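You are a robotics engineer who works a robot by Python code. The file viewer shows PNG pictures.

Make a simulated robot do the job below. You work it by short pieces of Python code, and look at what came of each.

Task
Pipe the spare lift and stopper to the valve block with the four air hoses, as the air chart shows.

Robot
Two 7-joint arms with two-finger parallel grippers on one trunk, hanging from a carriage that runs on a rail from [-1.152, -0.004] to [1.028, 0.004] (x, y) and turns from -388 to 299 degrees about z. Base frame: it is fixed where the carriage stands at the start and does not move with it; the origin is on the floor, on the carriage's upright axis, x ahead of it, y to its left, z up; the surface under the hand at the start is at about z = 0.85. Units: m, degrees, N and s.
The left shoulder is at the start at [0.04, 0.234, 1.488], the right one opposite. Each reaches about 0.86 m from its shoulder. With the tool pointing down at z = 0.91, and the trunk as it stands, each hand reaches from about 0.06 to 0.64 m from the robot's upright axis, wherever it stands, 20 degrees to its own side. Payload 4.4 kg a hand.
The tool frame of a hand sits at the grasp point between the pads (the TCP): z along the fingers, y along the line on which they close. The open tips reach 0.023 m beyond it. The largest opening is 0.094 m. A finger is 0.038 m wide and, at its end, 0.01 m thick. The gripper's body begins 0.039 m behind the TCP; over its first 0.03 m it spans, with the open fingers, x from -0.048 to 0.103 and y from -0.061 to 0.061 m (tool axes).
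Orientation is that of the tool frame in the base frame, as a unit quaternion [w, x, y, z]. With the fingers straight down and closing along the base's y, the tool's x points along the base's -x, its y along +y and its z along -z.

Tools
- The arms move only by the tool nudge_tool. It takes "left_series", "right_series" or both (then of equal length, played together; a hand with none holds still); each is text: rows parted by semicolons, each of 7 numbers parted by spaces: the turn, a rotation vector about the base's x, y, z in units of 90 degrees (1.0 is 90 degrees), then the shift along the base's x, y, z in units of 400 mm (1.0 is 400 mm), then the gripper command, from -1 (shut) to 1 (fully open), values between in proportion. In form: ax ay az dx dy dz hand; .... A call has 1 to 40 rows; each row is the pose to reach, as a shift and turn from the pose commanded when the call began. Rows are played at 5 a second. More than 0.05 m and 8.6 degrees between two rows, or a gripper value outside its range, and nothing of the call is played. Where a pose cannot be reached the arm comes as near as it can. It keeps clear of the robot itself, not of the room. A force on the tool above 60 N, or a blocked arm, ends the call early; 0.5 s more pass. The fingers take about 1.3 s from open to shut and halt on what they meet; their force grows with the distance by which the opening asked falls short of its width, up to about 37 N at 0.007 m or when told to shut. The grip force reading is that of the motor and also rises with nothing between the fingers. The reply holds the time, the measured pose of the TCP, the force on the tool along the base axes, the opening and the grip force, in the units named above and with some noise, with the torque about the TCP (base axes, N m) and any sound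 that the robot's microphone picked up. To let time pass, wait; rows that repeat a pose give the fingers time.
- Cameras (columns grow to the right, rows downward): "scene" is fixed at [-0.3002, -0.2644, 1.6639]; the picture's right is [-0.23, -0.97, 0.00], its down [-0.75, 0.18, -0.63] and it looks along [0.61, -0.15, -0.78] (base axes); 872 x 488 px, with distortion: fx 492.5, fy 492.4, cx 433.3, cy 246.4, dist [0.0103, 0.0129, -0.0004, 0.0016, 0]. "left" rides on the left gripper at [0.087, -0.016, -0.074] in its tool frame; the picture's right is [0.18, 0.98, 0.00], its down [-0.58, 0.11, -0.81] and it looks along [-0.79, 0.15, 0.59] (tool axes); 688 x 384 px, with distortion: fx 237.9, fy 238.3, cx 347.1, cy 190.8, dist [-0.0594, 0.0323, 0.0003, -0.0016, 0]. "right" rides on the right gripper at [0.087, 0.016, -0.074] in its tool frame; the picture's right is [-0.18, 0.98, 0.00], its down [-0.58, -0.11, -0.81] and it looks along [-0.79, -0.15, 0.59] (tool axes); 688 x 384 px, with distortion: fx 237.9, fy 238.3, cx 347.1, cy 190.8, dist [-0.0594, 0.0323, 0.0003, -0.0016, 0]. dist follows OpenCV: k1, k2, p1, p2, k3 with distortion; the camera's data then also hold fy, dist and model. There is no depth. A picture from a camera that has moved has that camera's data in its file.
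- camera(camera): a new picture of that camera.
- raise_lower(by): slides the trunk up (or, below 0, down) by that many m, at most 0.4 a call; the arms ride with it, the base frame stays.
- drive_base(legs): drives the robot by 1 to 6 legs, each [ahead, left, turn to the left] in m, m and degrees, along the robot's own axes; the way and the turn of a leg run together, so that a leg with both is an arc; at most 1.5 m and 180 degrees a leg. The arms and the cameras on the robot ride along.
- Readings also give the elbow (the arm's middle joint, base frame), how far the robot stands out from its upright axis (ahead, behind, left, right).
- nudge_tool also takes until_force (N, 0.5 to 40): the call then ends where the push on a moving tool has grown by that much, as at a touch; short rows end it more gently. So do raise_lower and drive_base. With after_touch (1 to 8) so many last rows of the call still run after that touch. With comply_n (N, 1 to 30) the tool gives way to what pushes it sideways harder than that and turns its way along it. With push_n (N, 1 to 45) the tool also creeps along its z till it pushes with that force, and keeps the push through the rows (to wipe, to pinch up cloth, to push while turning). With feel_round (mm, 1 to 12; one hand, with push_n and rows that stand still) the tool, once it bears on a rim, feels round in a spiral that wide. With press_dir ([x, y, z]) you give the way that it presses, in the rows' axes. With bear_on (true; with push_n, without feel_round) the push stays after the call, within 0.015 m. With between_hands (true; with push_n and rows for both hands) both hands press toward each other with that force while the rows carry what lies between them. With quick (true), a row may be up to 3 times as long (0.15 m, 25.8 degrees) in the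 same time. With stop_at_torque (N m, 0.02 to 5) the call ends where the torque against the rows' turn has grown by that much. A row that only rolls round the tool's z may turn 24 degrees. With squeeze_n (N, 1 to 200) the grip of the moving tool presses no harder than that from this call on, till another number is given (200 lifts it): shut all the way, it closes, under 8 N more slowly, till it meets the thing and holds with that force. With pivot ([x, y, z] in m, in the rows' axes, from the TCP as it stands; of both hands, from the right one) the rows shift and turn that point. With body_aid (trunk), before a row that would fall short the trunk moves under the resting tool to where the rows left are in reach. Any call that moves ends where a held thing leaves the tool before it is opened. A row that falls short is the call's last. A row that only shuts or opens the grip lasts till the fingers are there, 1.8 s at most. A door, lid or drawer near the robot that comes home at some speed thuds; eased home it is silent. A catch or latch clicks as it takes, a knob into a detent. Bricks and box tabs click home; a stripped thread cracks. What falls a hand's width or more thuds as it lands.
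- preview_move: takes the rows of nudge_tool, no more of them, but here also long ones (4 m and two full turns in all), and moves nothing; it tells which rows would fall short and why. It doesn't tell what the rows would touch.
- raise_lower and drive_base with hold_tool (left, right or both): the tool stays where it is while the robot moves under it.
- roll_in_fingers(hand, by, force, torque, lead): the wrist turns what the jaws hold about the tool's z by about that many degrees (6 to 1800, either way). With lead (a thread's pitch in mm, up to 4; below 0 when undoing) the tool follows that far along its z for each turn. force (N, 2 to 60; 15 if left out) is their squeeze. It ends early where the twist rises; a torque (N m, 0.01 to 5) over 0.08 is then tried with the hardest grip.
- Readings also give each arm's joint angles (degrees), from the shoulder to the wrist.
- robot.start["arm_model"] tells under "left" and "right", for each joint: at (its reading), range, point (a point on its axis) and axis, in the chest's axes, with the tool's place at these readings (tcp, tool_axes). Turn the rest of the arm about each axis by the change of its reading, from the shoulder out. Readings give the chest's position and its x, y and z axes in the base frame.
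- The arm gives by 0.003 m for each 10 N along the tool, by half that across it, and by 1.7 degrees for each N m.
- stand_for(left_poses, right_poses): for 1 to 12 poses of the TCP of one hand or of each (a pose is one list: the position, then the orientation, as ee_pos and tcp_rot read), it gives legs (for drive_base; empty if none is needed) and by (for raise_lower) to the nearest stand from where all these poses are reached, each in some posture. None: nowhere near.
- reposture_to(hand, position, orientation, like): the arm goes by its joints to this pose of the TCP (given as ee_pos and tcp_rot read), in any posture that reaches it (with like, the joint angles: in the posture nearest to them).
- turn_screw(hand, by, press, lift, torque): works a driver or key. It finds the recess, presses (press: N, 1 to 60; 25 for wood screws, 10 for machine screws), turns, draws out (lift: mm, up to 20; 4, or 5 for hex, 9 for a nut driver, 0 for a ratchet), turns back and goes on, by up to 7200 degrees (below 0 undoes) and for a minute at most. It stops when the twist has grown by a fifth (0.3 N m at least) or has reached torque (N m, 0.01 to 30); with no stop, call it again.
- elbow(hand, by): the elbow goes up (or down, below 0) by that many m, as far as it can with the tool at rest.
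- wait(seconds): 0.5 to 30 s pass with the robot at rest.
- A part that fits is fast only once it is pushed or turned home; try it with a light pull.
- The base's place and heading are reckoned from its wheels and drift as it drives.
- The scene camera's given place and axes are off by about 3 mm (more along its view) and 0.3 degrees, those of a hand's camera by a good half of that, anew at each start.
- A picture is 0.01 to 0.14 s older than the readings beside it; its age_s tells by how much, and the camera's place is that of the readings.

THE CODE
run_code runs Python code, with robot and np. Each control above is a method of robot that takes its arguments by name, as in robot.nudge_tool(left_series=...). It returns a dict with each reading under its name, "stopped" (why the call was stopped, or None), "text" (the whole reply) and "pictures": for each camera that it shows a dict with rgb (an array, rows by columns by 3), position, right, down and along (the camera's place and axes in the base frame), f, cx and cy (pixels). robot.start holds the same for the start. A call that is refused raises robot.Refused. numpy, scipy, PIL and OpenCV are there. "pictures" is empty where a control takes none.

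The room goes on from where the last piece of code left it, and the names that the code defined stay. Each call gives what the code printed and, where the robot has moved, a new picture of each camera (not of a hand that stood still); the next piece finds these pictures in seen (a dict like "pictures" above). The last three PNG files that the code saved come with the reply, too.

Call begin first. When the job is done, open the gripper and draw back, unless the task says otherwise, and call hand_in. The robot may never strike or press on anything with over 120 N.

Request:
begin()

```text
The code runs in /workdir/runs/start0.
time_s: 0.0
left_ee_pos: [0.5101, -0.0811, 1.2095]
left_tcp_rot: [0.0, 0.0, 1.0, 0.001]
left_wrist_force: [-0.2, -0.7, 0.2]
left_ft_torque: [0.01, -0.03, 0.01]
left_gripper_width: 0.0938
left_gripper_force: 0.1
left_joint angles: [61.8, 1.3, -69.9, 80.0, 58.1, -101.9, 70.1]
left_elbow: [0.3788, 0.2156, 1.3239]
right_ee_pos: [0.3295, -0.3994, 1.2286]
right_tcp_rot: [0.0, 0.0, 1.0, 0.001]
right_wrist_force: [-0.8, 0.4, 0.1]
right_ft_torque: [0.03, 0.02, -0.03]
right_gripper_width: 0.094
right_gripper_force: 0.1
right_joint angles: [-33.4, 115.8, -0.2, 131.5, 82.8, -49.1, 52.0]
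right_elbow: [0.1557, -0.5729, 1.6074]
trunk travel left (down, up): [-0.625, 0.145]
robot x, y, heading: [-0.0002, -0.0041, 0.1]
stands out: [0.559, 0.094, 0.301, 0.656]
chest position: [0.0004, -0.0001, 1.4884]
chest axes: [[1.0, 0.0, 0.0], [0.0, 1.0, 0.0], [0.0, 0.0, 1.0]]
at 0 s; pictures: scene, right, left
```

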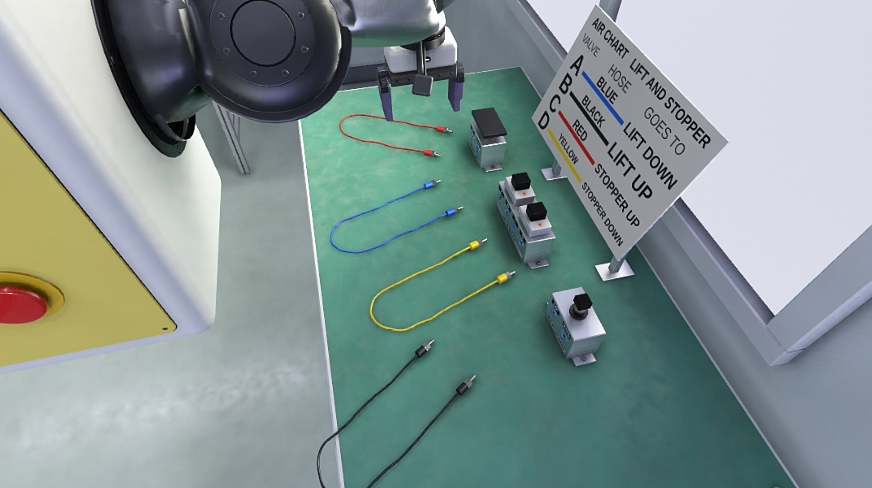

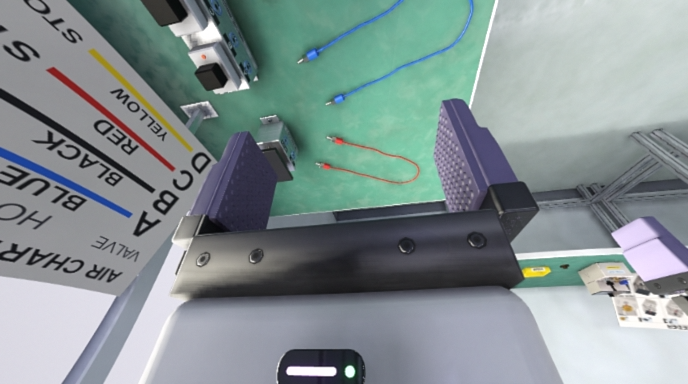

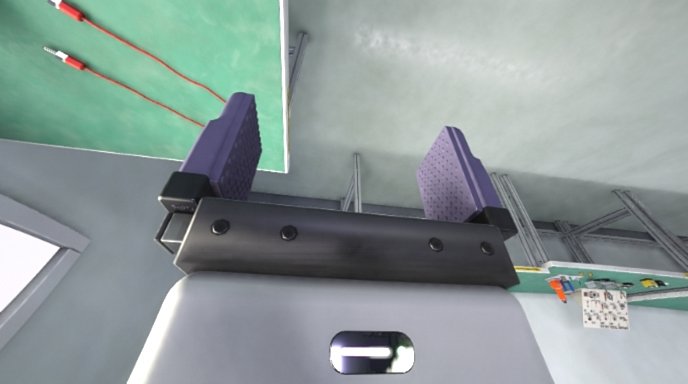

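```python
import cv2, json
from PIL import Image
print(robot.start.keys())
print(robot.start['text'])
print(robot.start['arm_model'])
for k,v in robot.start['pictures'].items():
    print(k,{a:b for a,b in v.items() if a!='rgb'})
def save(img,name,scale=1,box=None):
    if isinstance(img,dict): img=img['rgb']
    im=Image.fromarray(np.asarray(img).astype(np.uint8))
    if box: im=im.crop(box)
    im=im.resize((int(im.width*scale),int(im.height*scale)),Image.LANCZOS)
    im.save(name)
sc=robot.start['pictures']['scene']
save(sc,'a.png',3,(300,60,740,400))
```

```text
dict_keys(['stopped', 'text', 'time_s', 'left_ee_pos', 'left_tcp_rot', 'left_wrist_force', 'left_ft_torque', 'left_gripper_width', 'left_gripper_force', 'left_joint angles', 'left_elbow', 'right_ee_pos', 'right_tcp_rot', 'right_wrist_force', 'right_ft_torque', 'right_gripper_width', 'right_gripper_force', 'right_joint angles', 'right_elbow', 'trunk travel left (down, up)', 'robot x, y, heading', 'stands out', 'chest position', 'chest axes', 'pictures', 'arm_model'])
time_s: 0.0
left_ee_pos: [0.5101, -0.0811, 1.2095]
left_tcp_rot: [0.0, 0.0, 1.0, 0.001]
left_wrist_force: [-0.2, -0.7, 0.2]
left_ft_torque: [0.01, -0.03, 0.01]
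left_gripper_width: 0.0938
left_gripper_force: 0.1
left_joint angles: [61.8, 1.3, -69.9, 80.0, 58.1, -101.9, 70.1]
left_elbow: [0.3788, 0.2156, 1.3239]
right_ee_pos: [0.3295, -0.3994, 1.2286]
right_tcp_rot: [0.0, 0.0, 1.0, 0.001]
right_wrist_force: [-0.8, 0.4, 0.1]
right_ft_torque: [0.03, 0.02, -0.03]
right_gripper_width: 0.094
right_gripper_force: 0.1
right_joint angles: [-33.4, 115.8, -0.2, 131.5, 82.8, -49.1, 52.0]
right_elbow: [0.1557, -0.5729, 1.6074]
trunk travel left (down, up): [-0.625, 0.145]
robot x, y, heading: [-0.0002, -0.0041, 0.1]
stands out: [0.559, 0.094, 0.301, 0.656]
chest position: [0.0004, -0.0001, 1.4884]
chest axes: [[1.0, 0.0, 0.0], [0.0, 1.0, 0.0], [0.0, 0.0, 1.0]]
{'left': {'at': [61.79, 1.3, -69.87, 79.95, 58.1, -101.91, 70.12], 'range': [[-66.0, 170.0], [-23.0, 147.0], [-147.0, 147.0], [2.0, 144.0], [-164.0, 164.0], [-115.0, 115.0], [-172.0, 172.0]], 'point': [[0.04, 0.1614, 0.0], [0.04, 0.2344, 0.0], [0.139, 0.2369, -0.0531], [0.3756, 0.2135, -0.1678], [0.4364, 0.1235, -0.1625], [0.51, -0.0802, -0.1168], [0.51, -0.0802, -0.1718]], 'axis': [[0.0, -1.0, 0.0], [0.4727, 0.0, 0.8812], [-0.881, -0.0228, 0.4726], [-0.4369, -0.3441, -0.8311], [-0.3325, 0.9203, -0.2063], [-0.9404, -0.34, -0.0007], [-0.0006, -0.0003, 1.0]], 'slides': [False, False, False, False, False, False, False], 'tcp': [0.5101, -0.0801, -0.2788], 'tool_axes': [[-1.0, 0.0001, -0.0006], [0.0001, 1.0, 0.0003], [0.0006, 0.0003, -1.0]]}, 'right': {'at': [-33.36, 115.78, -0.23, 131.49, 82.84, -49.1, 51.96], 'range': [[-66.0, 170.0], [-23.0, 147.0], [-147.0, 147.0], [2.0, 144.0], [-164.0, 164.0], [-115.0, 115.0], [-172.0, 172.0]], 'point': [[0.04, -0.1614, 0.0], [0.04, -0.2343, 0.0], [0.0669, -0.3355, 0.0408], [0.1556, -0.5716, 0.1187], [0.227, -0.5308, 0.0476], [0.3301, -0.399, -0.0973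], [0.3301, -0.399, -0.1523]], 'axis': [[0.0, -1.0, 0.0], [-0.8352, 0.0, 0.5499], [0.2391, -0.9005, 0.3632], [0.4985, 0.4348, 0.7499], [0.4657, 0.5953, -0.6548], [0.7876, -0.6162, -0.0001], [0.0, 0.0001, -1.0]], 'slides': [False, False, False, False, False, False, False], 'tcp': [0.3301, -0.399, -0.2593], 'tool_axes': [[-1.0, 0.0, 0.0], [0.0, 1.0, 0.0001], [0.0, 0.0001, -1.0]]}}
scene {'position': array([-0.3002, -0.2644,  1.6639]), 'right': array([-0.2329, -0.9725,  0.    ]), 'down': array([-0.7543,  0.1806, -0.6312]), 'along': array([ 0.6138, -0.147 , -0.7756]), 'f': 492.5, 'cx': 433.3, 'cy': 246.4, 'fy': 492.4, 'dist': array([ 0.0103,  0.0129, -0.0004,  0.0016,  0.    ]), 'model': 'radial', 'age_s': 0.051}
right {'position': array([ 0.242 , -0.3826,  1.3025]), 'right': array([1.849e-01, 9.828e-01, 7.000e-04]), 'down': array([ 0.5814, -0.1099,  0.8062]), 'along': array([ 0.7923, -0.1487, -0.5916]), 'f': 237.9, 'cx': 347.1, 'cy': 190.8, 'fy': 238.3, 'dist': array([-0.0594,  0.0323,  0.0003, -0.0016,  0.    ]), 'model': 'radial', 'age_s': 0.035}
left {'position': array([ 0.424 , -0.0975,  1.2833]), 'right': array([-0.1839,  0.9829, -0.0014]), 'down': array([0.5811, 0.1099, 0.8064]), 'along': array([ 0.7928,  0.1475, -0.5914]), 'f': 237.9, 'cx': 347.1, 'cy': 190.8, 'fy': 238.3, 'dist': array([-0.0594,  0.0323,  0.0003, -0.0016,  0.    ]), 'model': 'radial', 'age_s': 0.021}
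at 0 s; pictures: a.png
```

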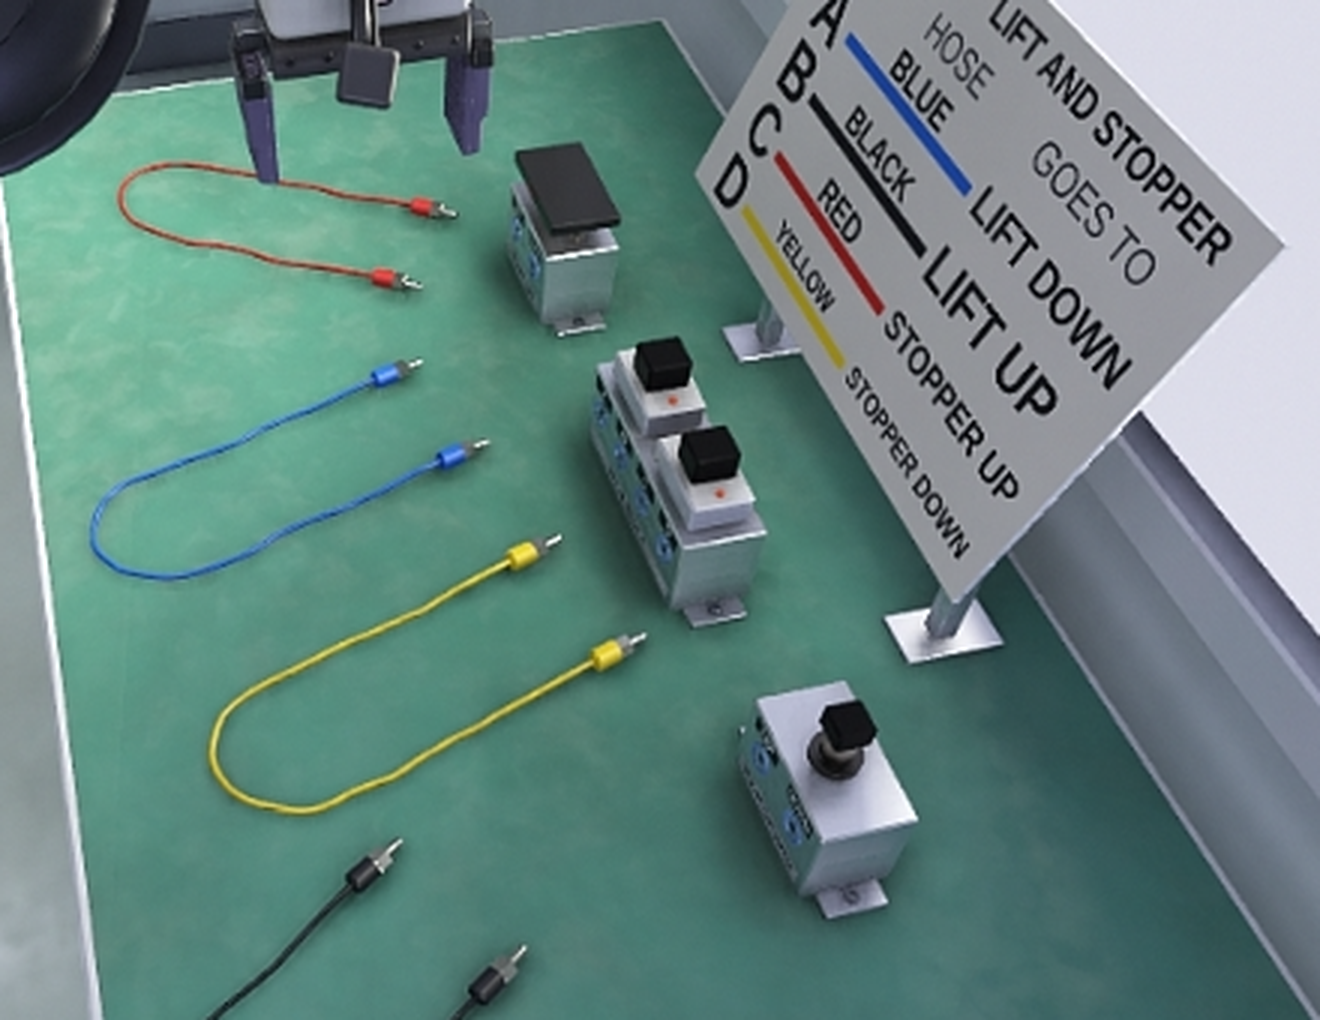

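```python
from scipy.spatial.transform import Rotation as Rot
def Kmat(p): return np.array([[p['f'],0,p['cx']],[0,p.get('fy',p['f']),p['cy']],[0,0,1.]])
def Rcam(p):
    R=np.array([p['right'],p['down'],p['along']]).T
    u,s,vt=np.linalg.svd(R); return u@vt
def ray(p,uv):
    n=cv2.undistortPointsIter(np.array([[uv]],float),Kmat(p),np.array(p['dist'],float),None,None,(cv2.TERM_CRITERIA_COUNT|cv2.TERM_CRITERIA_EPS,50,1e-9))[0,0]
    d=Rcam(p)@np.array([n[0],n[1],1.]); return np.array(p['position'],float),d/np.linalg.norm(d)
def onz(p,uv,z):
    o,d=ray(p,uv); return o+d*(z-o[2])/d[2]
def proj(p,X):
    X=np.atleast_2d(np.array(X,float)); Xc=(X-np.array(p['position']))@Rcam(p)
    uv,_=cv2.projectPoints(Xc,np.zeros(3),np.zeros(3),Kmat(p),np.array(p['dist'],float)); return uv[:,0]
def tri(obs):
    A=np.zeros((3,3));b=np.zeros(3)
    for p,uv in obs:
        o,d=ray(p,uv);M=np.eye(3)-np.outer(d,d);A+=M;b+=M@o
    X=np.linalg.solve(A,b)
    return X,[np.round(proj(p,X)[0]-np.array(uv),1) for p,uv in obs]
np.set_printoptions(precision=4,suppress=True,linewidth=150)
def z3(u,v): return (300+u/3,60+v/3)
pts={'red1':z3(422,207),'red1tip':z3(457,214),'red2':z3(384,277),'red2tip':z3(422,287),'redloop':z3(120,195),
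'blue1':z3(385,375),'blue1tip':z3(422,362),'blue2':z3(451,456),'blue2tip':z3(488,442),'blueloop':z3(95,530),
'yel1':z3(522,556),'yel1tip':z3(561,538),'yel2':z3(607,654),'yel2tip':z3(647,636),'yloop':z3(215,760),
'blk1':z3(362,873),'blk1tip':z3(402,840),'blk2':z3(487,985),'blk2tip':z3(525,947),
'liftFL':z3(545,322),'liftFR':z3(612,312),'lifttab':z3(580,323),'vFL':z3(670,608),'vFR':z3(748,595),'vtab':z3(715,610),'sFL':z3(803,893),'sFR':z3(890,875),'stab':z3(853,897),
'foot1':z3(765,342),'foot2':z3(943,632),'edge1':(299,122),'edge2':(343,487),'corner':(521,68),'back':(790,470)}
for k,v in pts.items(): print(k,onz(sc,v,0.855))
```

```text
red1 [ 0.7219 -0.5289  0.855 ]
red1tip [ 0.7053 -0.5562  0.855 ]
red2 [ 0.6387 -0.4755  0.855 ]
red2tip [ 0.619  -0.5033  0.855 ]
redloop [ 0.8004 -0.2739  0.855 ]
blue1 [ 0.5241 -0.4497  0.855 ]
blue1tip [ 0.5317 -0.4816  0.855 ]
blue2 [ 0.4279 -0.4781  0.855 ]
blue2tip [ 0.4354 -0.5089  0.855 ]
blueloop [ 0.4172 -0.2112  0.855 ]
yel1 [ 0.3227 -0.5023  0.855 ]
yel1tip [ 0.3322 -0.5341  0.855 ]
yel2 [ 0.2279 -0.5336  0.855 ]
yel2tip [ 0.2359 -0.5647  0.855 ]
yloop [ 0.2073 -0.265   0.855 ]
blk1 [ 0.1085 -0.3388  0.855 ]
blk1tip [ 0.1244 -0.3674  0.855 ]
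blk2 [ 0.0233 -0.3929  0.855 ]
blk2tip [ 0.0404 -0.4206  0.855 ]
liftFL [ 0.5539 -0.5899  0.855 ]
liftFR [ 0.5526 -0.6465  0.855 ]
lifttab [ 0.5461 -0.6171  0.855 ]
vFL [ 0.2547 -0.588   0.855 ]
vFR [ 0.2529 -0.6442  0.855 ]
vtab [ 0.2459 -0.6173  0.855 ]
sFL [ 0.035  -0.5912  0.855 ]
sFR [ 0.0339 -0.6465  0.855 ]
stab [ 0.0257 -0.6189  0.855 ]
foot1 [ 0.4899 -0.7538  0.855 ]
foot2 [ 0.1926 -0.7602  0.855 ]
edge1 [ 0.8385 -0.1692  0.855 ]
edge2 [-0.0845 -0.1753  0.855 ]
corner [ 0.9479 -0.8326  0.855 ]
back [-0.2157 -0.8444  0.855 ]
at 0 s; pictures: none, as the robot has not moved
```

```python
r=robot.drive_base(legs=[[0.40,0,0],[0,0,-90]])
print(r['text'])
```

```text
time_s: 6.3
left_ee_pos: [0.3194, -0.5096, 1.2108]
left_tcp_rot: [0.001, 0.706, 0.708, -0.001]
left_wrist_force: [0.7, 0.7, -0.3]
left_ft_torque: [0.0, -0.01, -0.01]
left_gripper_width: 0.0938
left_gripper_force: 0.2
left_joint angles: [61.8, 1.3, -69.9, 79.9, 58.1, -101.9, 70.1]
left_elbow: [0.6137, -0.3758, 1.3197]
right_ee_pos: [0.0003, -0.3303, 1.2282]
right_tcp_rot: [0.001, 0.706, 0.708, 0.0]
right_wrist_force: [0.7, -0.8, 0.0]
right_ft_torque: [0.0, 0.02, 0.03]
right_gripper_width: 0.094
right_gripper_force: 0.0
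right_joint angles: [-33.4, 115.8, -0.2, 131.5, 82.8, -49.1, 52.0]
right_elbow: [-0.174, -0.1561, 1.6085]
trunk travel left (down, up): [-0.625, 0.145]
robot x, y, heading: [0.3961, 0.0014, -89.7]
stands out: [0.559, 0.094, 0.301, 0.656]
chest position: [0.3992, 0.002, 1.4871]
chest axes: [[0.0032, -1.0, 0.0], [1.0, 0.0032, 0.0001], [-0.0001, 0.0, 1.0]]
at 6 s; pictures: scene, right, left
```

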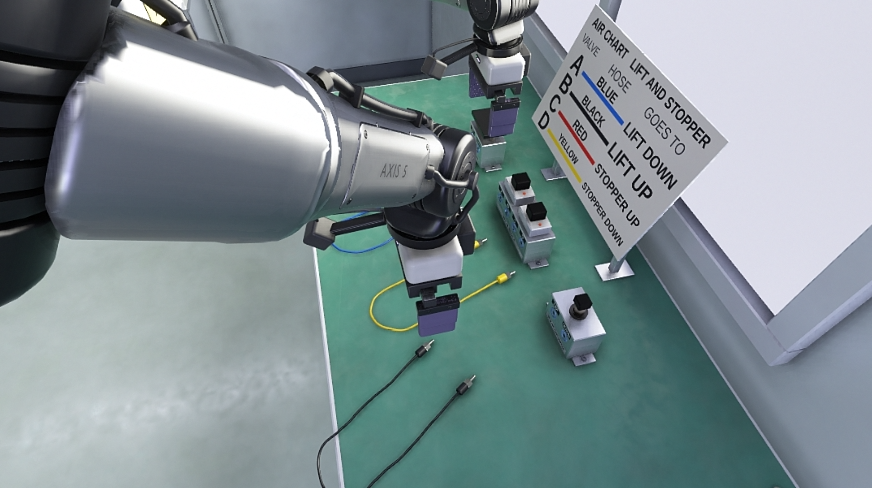

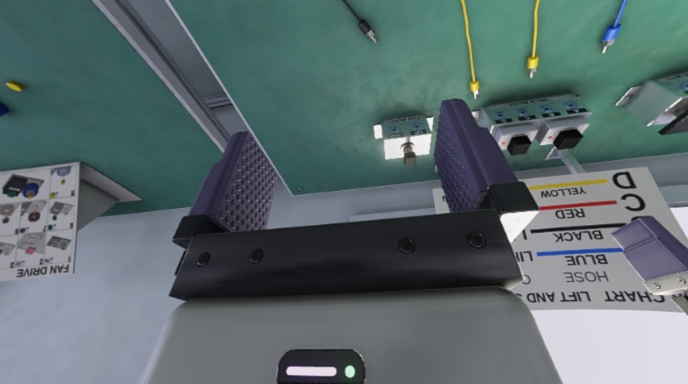

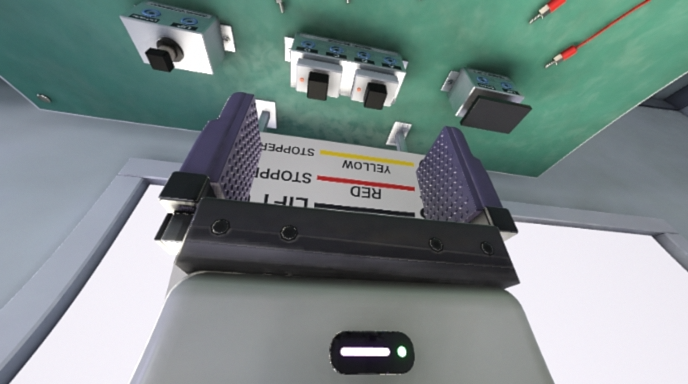

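```python
S={'r':r}
G={'left':1.0,'right':1.0}
def q2R(q): return Rot.from_quat([q[1],q[2],q[3],q[0]]).as_matrix()
def R2q(R):
    q=Rot.from_matrix(R).as_quat(); return [float(q[3]),float(q[0]),float(q[1]),float(q[2])]
R0=np.array([[0,1,0],[1,0,0],[0,0,-1.]])
def RT(tilt=0,yaw=0,roll=0):
    return Rot.from_euler('z',yaw,degrees=True).as_matrix()@Rot.from_euler('y',roll,degrees=True).as_matrix()@Rot.from_euler('x',-tilt,degrees=True).as_matrix()@R0
def pose(h,r=None):
    r=r or S['r']; return np.array(r[h+'_ee_pos'],float),q2R(r[h+'_tcp_rot'])
def upd(r):
    if 'left_ee_pos' in r: S['r']=r
    return r
def fmt(rows): return '; '.join(' '.join('%.6f'%x for x in row) for row in rows)
def mkrows(dp,rv,g,step=0.03,astep=6,hold=0):
    n=max(1,int(np.ceil(max(np.linalg.norm(dp)/step,np.degrees(np.linalg.norm(rv))/astep))))
    rows=[list(np.degrees(rv)*(i/n)/90)+list(np.array(dp)*(i/n)/0.4)+[g] for i in range(1,n+1)]
    return rows+[rows[-1]]*hold
def brief(h,r=None):
    r=r or S['r']; p,R=pose(h,r)
    e=Rot.from_matrix(R@R0.T).as_euler('xyz',degrees=True)
    print(h,'t',r['time_s'],'p',p,'tilt/roll/yaw',np.round([-e[0],e[1],e[2]],1),'F',r[h+'_wrist_force'],'T',r[h+'_ft_torque'],'w',r[h+'_gripper_width'],'gf',r[h+'_gripper_force'],'stop',r['stopped'])
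def extra(r):
    ls=[l for l in r['text'].split('\n') if not (l.startswith(('left_','right_','time_s','trunk travel','robot x','stands out','chest ')))]
    return ' | '.join(ls)
def rel(h,dp,rv=(0,0,0),g=None,step=0.03,astep=6,hold=0,quiet=False,**kw):
    if g is not None: G[h]=g
    rows=mkrows(np.array(dp,float),np.array(rv,float),G[h],step,astep,hold)
    assert len(rows)<=40,len(rows)
    r=upd(robot.nudge_tool(**{h+'_series':fmt(rows)},**kw))
    if not quiet: brief(h,r); print('   ',extra(r))
    return r
def goto(h,p,R=None,**kw):
    p0,Rc=pose(h)
    rv=Rot.from_matrix(R@Rc.T).as_rotvec() if R is not None else np.zeros(3)
    return rel(h,np.array(p)-p0,rv,**kw)
def prev(h,wps):
    p0,Rc=pose(h); rows=[]
    for p,R in wps:
        rows.append(list(np.degrees(Rot.from_matrix(R@Rc.T).as_rotvec())/90)+list((np.array(p)-p0)/0.4)+[G[h]])
    r=robot.preview_move(**{h+'_series':fmt(rows)}); print(r['text']); return r
PIC={}
def snap(cam,name=None):
    r=robot.camera(camera=cam); p=dict(r['pictures'][cam])
    if cam!='scene':
        rr=r if cam+'_ee_pos' in r else S['r']
        p['tcp'],p['R']=pose(cam,rr)
    if name: PIC[name]=p
    return p
prev('left',[((0.33,-0.47,1.0),RT())])
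r=goto('left',(0.33,-0.47,1.0),RT())
print(r['text'])
r2=robot.camera(camera='left');print(r2.keys(), r2['text'])
```

```text
every row is in reach
left t 8.4 p [ 0.3298 -0.4702  0.9971] tilt/roll/yaw [-0.   0.   0.2] F [0.0, -1.3, 0.4] T [0.01, 0.01, 0.0] w 0.0938 gf 0.1 stop None
    left joints allow a turn about the tool's z of: [250.0, -130.0]
time_s: 8.4
left_ee_pos: [0.3298, -0.4702, 0.9971]
left_tcp_rot: [0.0, 0.706, 0.708, 0.0]
left_wrist_force: [0.0, -1.3, 0.4]
left_ft_torque: [0.01, 0.01, 0.0]
left_gripper_width: 0.0938
left_gripper_force: 0.1
left_joint angles: [46.3, 0.7, -79.0, 66.3, 46.1, -80.9, 64.8]
left_elbow: [0.6076, -0.3131, 1.2309]
right_ee_pos: [0.0001, -0.3303, 1.2283]
right_tcp_rot: [0.001, 0.706, 0.708, 0.0]
right_wrist_force: [-0.2, 0.0, 0.4]
right_ft_torque: [-0.02, -0.01, 0.01]
right_gripper_width: 0.094
right_gripper_force: 0.0
right_joint angles: [-33.4, 115.8, -0.2, 131.5, 82.8, -49.1, 52.0]
right_elbow: [-0.174, -0.1561, 1.6085]
left joints allow a turn about the tool's z of: [250.0, -130.0]
trunk travel left (down, up): [-0.625, 0.145]
robot x, y, heading: [0.3961, 0.0013, -89.7]
stands out: [0.522, 0.094, 0.295, 0.656]
chest position: [0.3991, 0.0019, 1.4873]
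chest axes: [[0.003, -1.0, 0.0001], [1.0, 0.003, 0.0], [0.0, 0.0001, 1.0]]
dict_keys(['stopped', 'text', 'taken', 'pictures']) taken
at 8 s; pictures: scene, left
```

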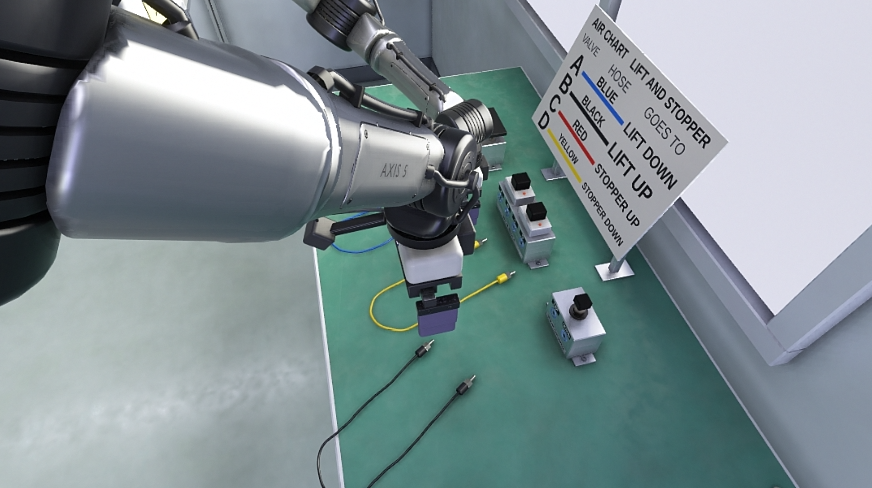

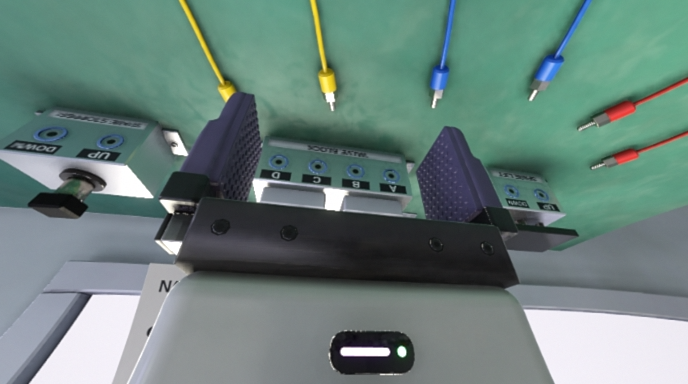

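```python
def view(p,name,scale=2,box=None,flip=True,marks=None):
    im=Image.fromarray(p['rgb'].astype(np.uint8))
    if box is None: box=(0,0,im.width,im.height)
    im=im.crop(box); im=im.resize((int(im.width*scale),int(im.height*scale)),Image.BICUBIC)
    a=np.array(im)
    if marks is not None:
        for m in marks:
            x=(m[0]+0.5-box[0])*scale-0.5;y=(m[1]+0.5-box[1])*scale-0.5
            cv2.drawMarker(a,(int(round(x)),int(round(y))),(255,0,255),cv2.MARKER_CROSS,9,1)
    if flip: a=a[::-1,::-1]
    Image.fromarray(a).save(name)
p=snap('left','v1'); view(p,'a.png',2.2,(0,0,688,260))
r=goto('left',(0.33,-0.49,0.93),RT())
p=snap('left','v2'); view(p,'b.png',2.2,(0,0,688,260))
```

```text
left t 9.4 p [ 0.3311 -0.4901  0.932 ] tilt/roll/yaw [-0.2  0.1 -0.4] F [-0.4, 0.6, 0.5] T [-0.03, 0.0, -0.01] w 0.0938 gf 0.0 stop None
    left joints allow a turn about the tool's z of: [230.0, -130.0]
at 9 s; pictures: scene, left, a.png, b.png
```

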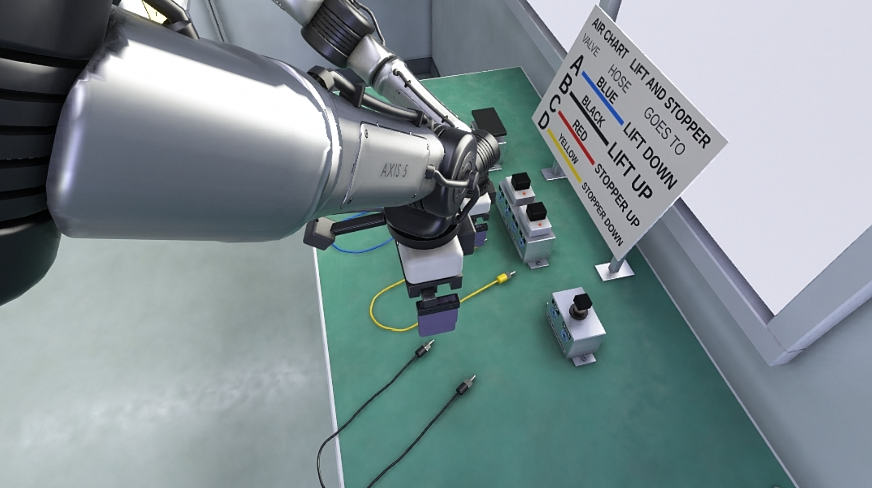

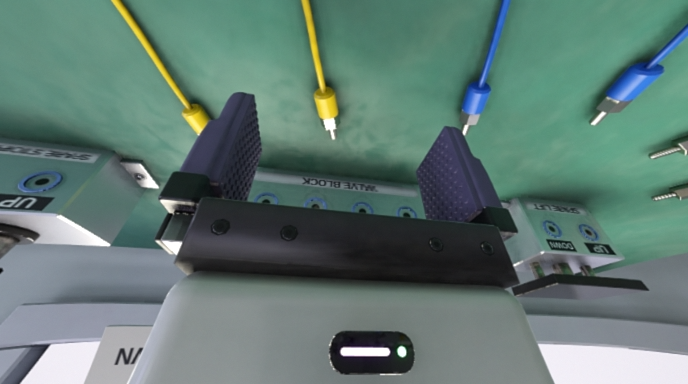

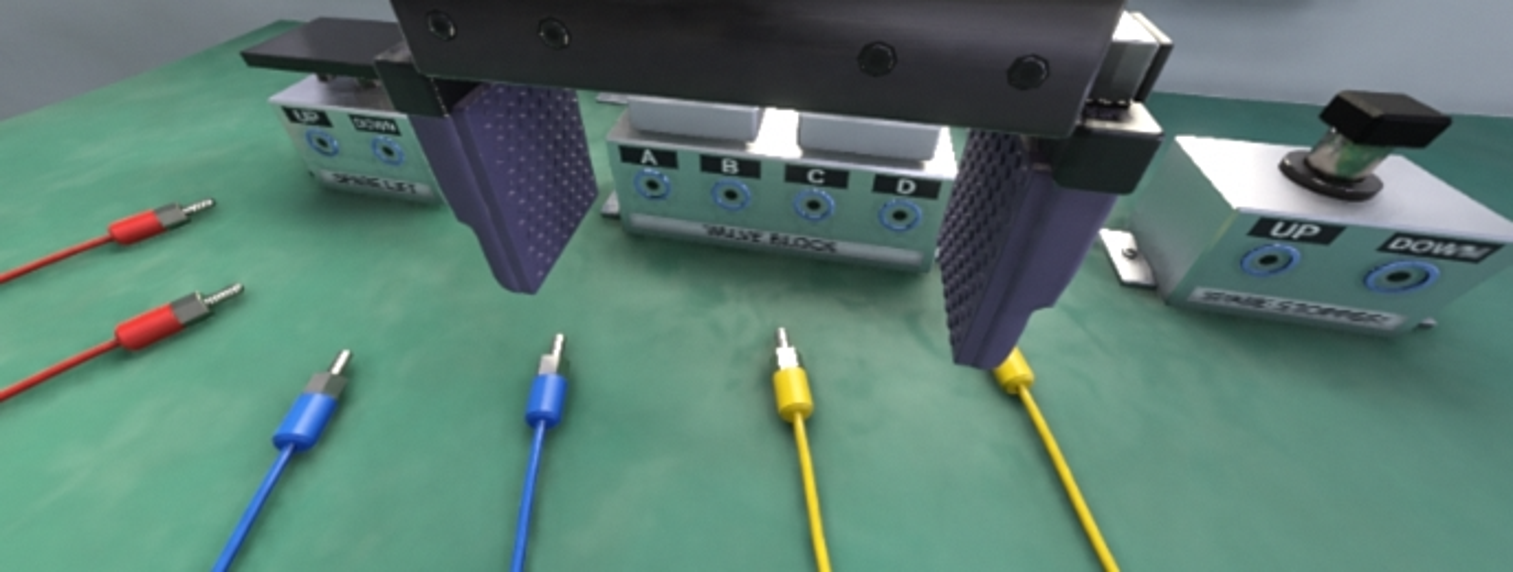

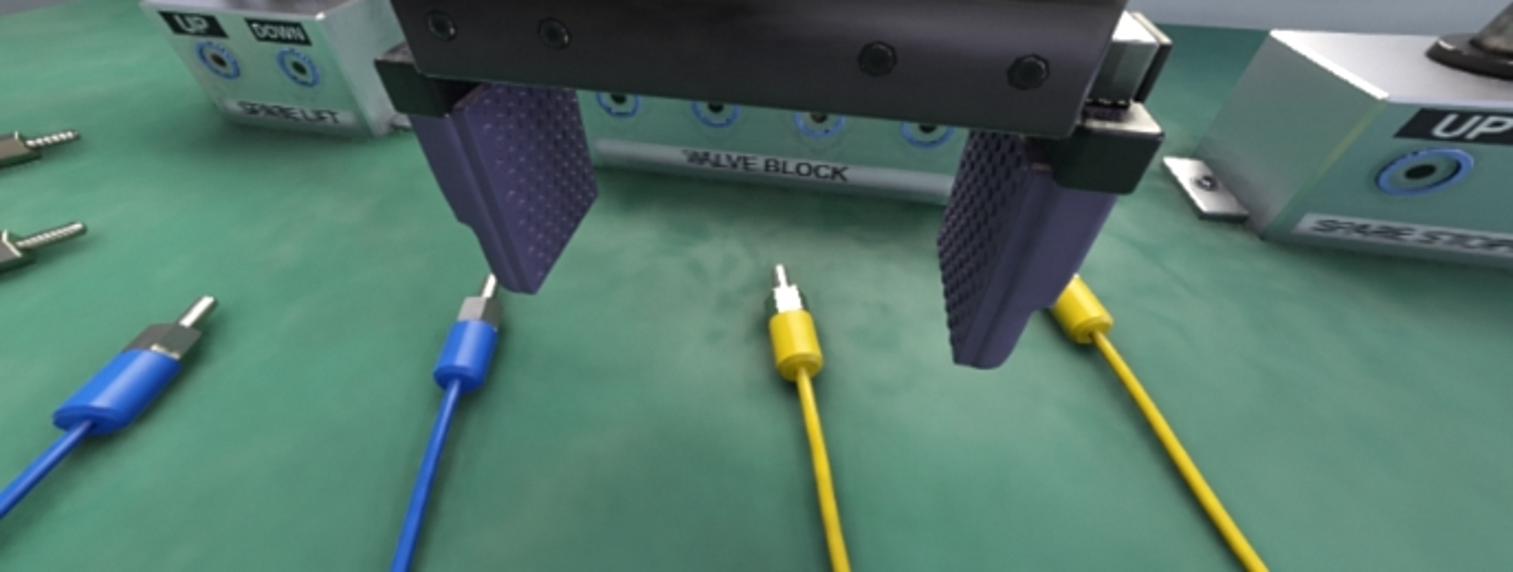

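```python
def unv(u,v,scale=2.2,box=(0,0,688,260)):
    W=int((box[2]-box[0])*scale);H=int((box[3]-box[1])*scale)
    return ((W-1-u+0.5)/scale-0.5+box[0],(H-1-v+0.5)/scale-0.5+box[1])
o1={'LU':(322,142),'LD':(388,150),'A':(652,184),'B':(731,195),'C':(814,205),'D':(900,215),'SU':(1270,260),'SD':(1402,276),'ytip':(782,329),'yback':(797,416),'btip':(346,352),'bback':(291,444),'b2tip':(560,335),'r2tip':(242,289),'r1tip':(213,203)}
o2={'LU':(218,61),'LD':(298,68),'A':(618,98),'B':(716,108),'C':(819,118),'D':(928,128),'SU':(1422,172),'ytip':(780,266),'yback':(802,370),'btip':(212,300),'bback':(88,424),'b2tip':(492,276),'r2tip':(85,228),'r1tip':(78,134)}
for k in o2:
    print(k,*tri([(PIC['v1'],unv(*o1[k])),(PIC['v2'],unv(*o2[k]))]))
print(PIC['v1']['position'],PIC['v2']['position'])
```

```text
LU [ 0.6138 -0.5819  0.8937] [array([ 0.7, -0.5]), array([-1. ,  0.6])]
LD [ 0.5662 -0.5815  0.8945] [array([ 0.8, -0.6]), array([-1.1,  0.7])]
A [ 0.4047 -0.5872  0.8902] [array([ 0.8, -0.3]), array([-1. ,  0.3])]
B [ 0.3611 -0.5885  0.8888] [array([ 0.7, -0.1]), array([-0.9,  0.1])]
C [ 0.3172 -0.5918  0.8864] [array([0.7, 0.1]), array([-0.9, -0.1])]
D [ 0.2722 -0.5937  0.8853] [array([0.4, 0.2]), array([-0.5, -0.2])]
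SU [ 0.1023 -0.59    0.889 ] [array([0.1, 0.1]), array([-0.2, -0.1])]
ytip [ 0.3251 -0.5335  0.8575] [array([0.8, 0. ]), array([-1.1, -0. ])]
yback [ 0.3131 -0.4939  0.856 ] [array([0.7, 0.2]), array([-1. , -0.2])]
btip [ 0.5183 -0.4796  0.8604] [array([ 0.4, -0.5]), array([-0.6,  0.6])]
bback [ 0.5054 -0.4406  0.8622] [array([ 0.5, -0.9]), array([-1.2,  1.3])]
b2tip [ 0.4227 -0.504   0.866 ] [array([ 0.7, -0.8]), array([-1.,  1.])]
r2tip [ 0.597  -0.4992  0.8625] [array([ 0.2, -0.2]), array([-0.4,  0.3])]
r1tip [ 0.6768 -0.5497  0.8629] [array([ 0., -0.]), array([-0.1,  0. ])]
[ 0.3123 -0.3841  1.0726] [ 0.314  -0.4031  1.0071]
at 9 s; pictures: none, as the robot has not moved
```

```python
for i in range(3):
    r=upd(robot.wait(seconds=0.5)); print(r['left_ee_pos'],r['left_tcp_rot'],r['left_wrist_force'])
    p=snap('left'); print('   ',p['position'],p['along'],p['right'])
views=[((0.40,-0.48,0.97),RT(15,0)),((0.50,-0.48,0.97),RT(15,-15)),((0.60,-0.48,0.97),RT(15,0)),((0.68,-0.49,0.97),RT(15,-20))]
prev('left',views)
for i,(pp,R) in enumerate(views):
    goto('left',pp,R,hold=2); snap('left','w%d'%i)
view(PIC['w0'],'a.png',2.2,(0,0,688,260));view(PIC['w2'],'b.png',2.2,(0,0,688,260));view(PIC['w3'],'c.png',2.2,(0,0,688,260))
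```

```text
[0.3311, -0.49, 0.9323] [0.0, 0.71, 0.705, 0.001] [0.1, 0.4, -0.3]
    [ 0.3139 -0.4029  1.0073] [ 0.1458 -0.7915 -0.5934] [0.9837 0.1796 0.0021]
[0.3311, -0.49, 0.9323] [0.0, 0.71, 0.705, 0.001] [0.6, -0.4, 0.2]
    [ 0.3139 -0.4029  1.0073] [ 0.1459 -0.7915 -0.5934] [0.9837 0.1797 0.0021]
[0.3311, -0.4901, 0.9323] [0.0, 0.71, 0.705, 0.001] [-0.5, -0.3, 0.7]
    [ 0.314  -0.403   1.0073] [ 0.1459 -0.7915 -0.5935] [0.9837 0.1798 0.0021]
every row is in reach
left t 12.1 p [ 0.3989 -0.4797  0.9678] tilt/roll/yaw [14.8 -0.2  0.1] F [-0.2, 0.3, -0.2] T [0.01, 0.01, -0.03] w 0.0938 gf 0.1 stop None
    left joints allow a turn about the tool's z of: [280.0, -140.0]
left t 13.5 p [ 0.4988 -0.4796  0.9723] tilt/roll/yaw [ 15.1   0.3 -14.9] F [-0.7, -0.1, -0.6] T [-0.02, 0.0, -0.02] w 0.0938 gf 0.0 stop None
    left joints allow a turn about the tool's z of: [270.0, -180.0]
left t 14.8 p [ 0.6014 -0.4813  0.9685] tilt/roll/yaw [15.3  0.   0. ] F [-0.2, 0.4, 0.6] T [0.0, 0.01, 0.0] w 0.0938 gf 0.0 stop None
    left joints allow a turn about the tool's z of: [280.0, -180.0]
left t 16.0 p [ 0.6802 -0.4883  0.9701] tilt/roll/yaw [ 14.8  -0.2 -20.2] F [0.3, 0.0, 0.3] T [-0.01, -0.01, 0.01] w 0.0938 gf 0.1 stop None
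    left joints allow a turn about the tool's z of: [240.0, -210.0]
at 16 s; pictures: scene, left, a.png, b.png, c.png
```

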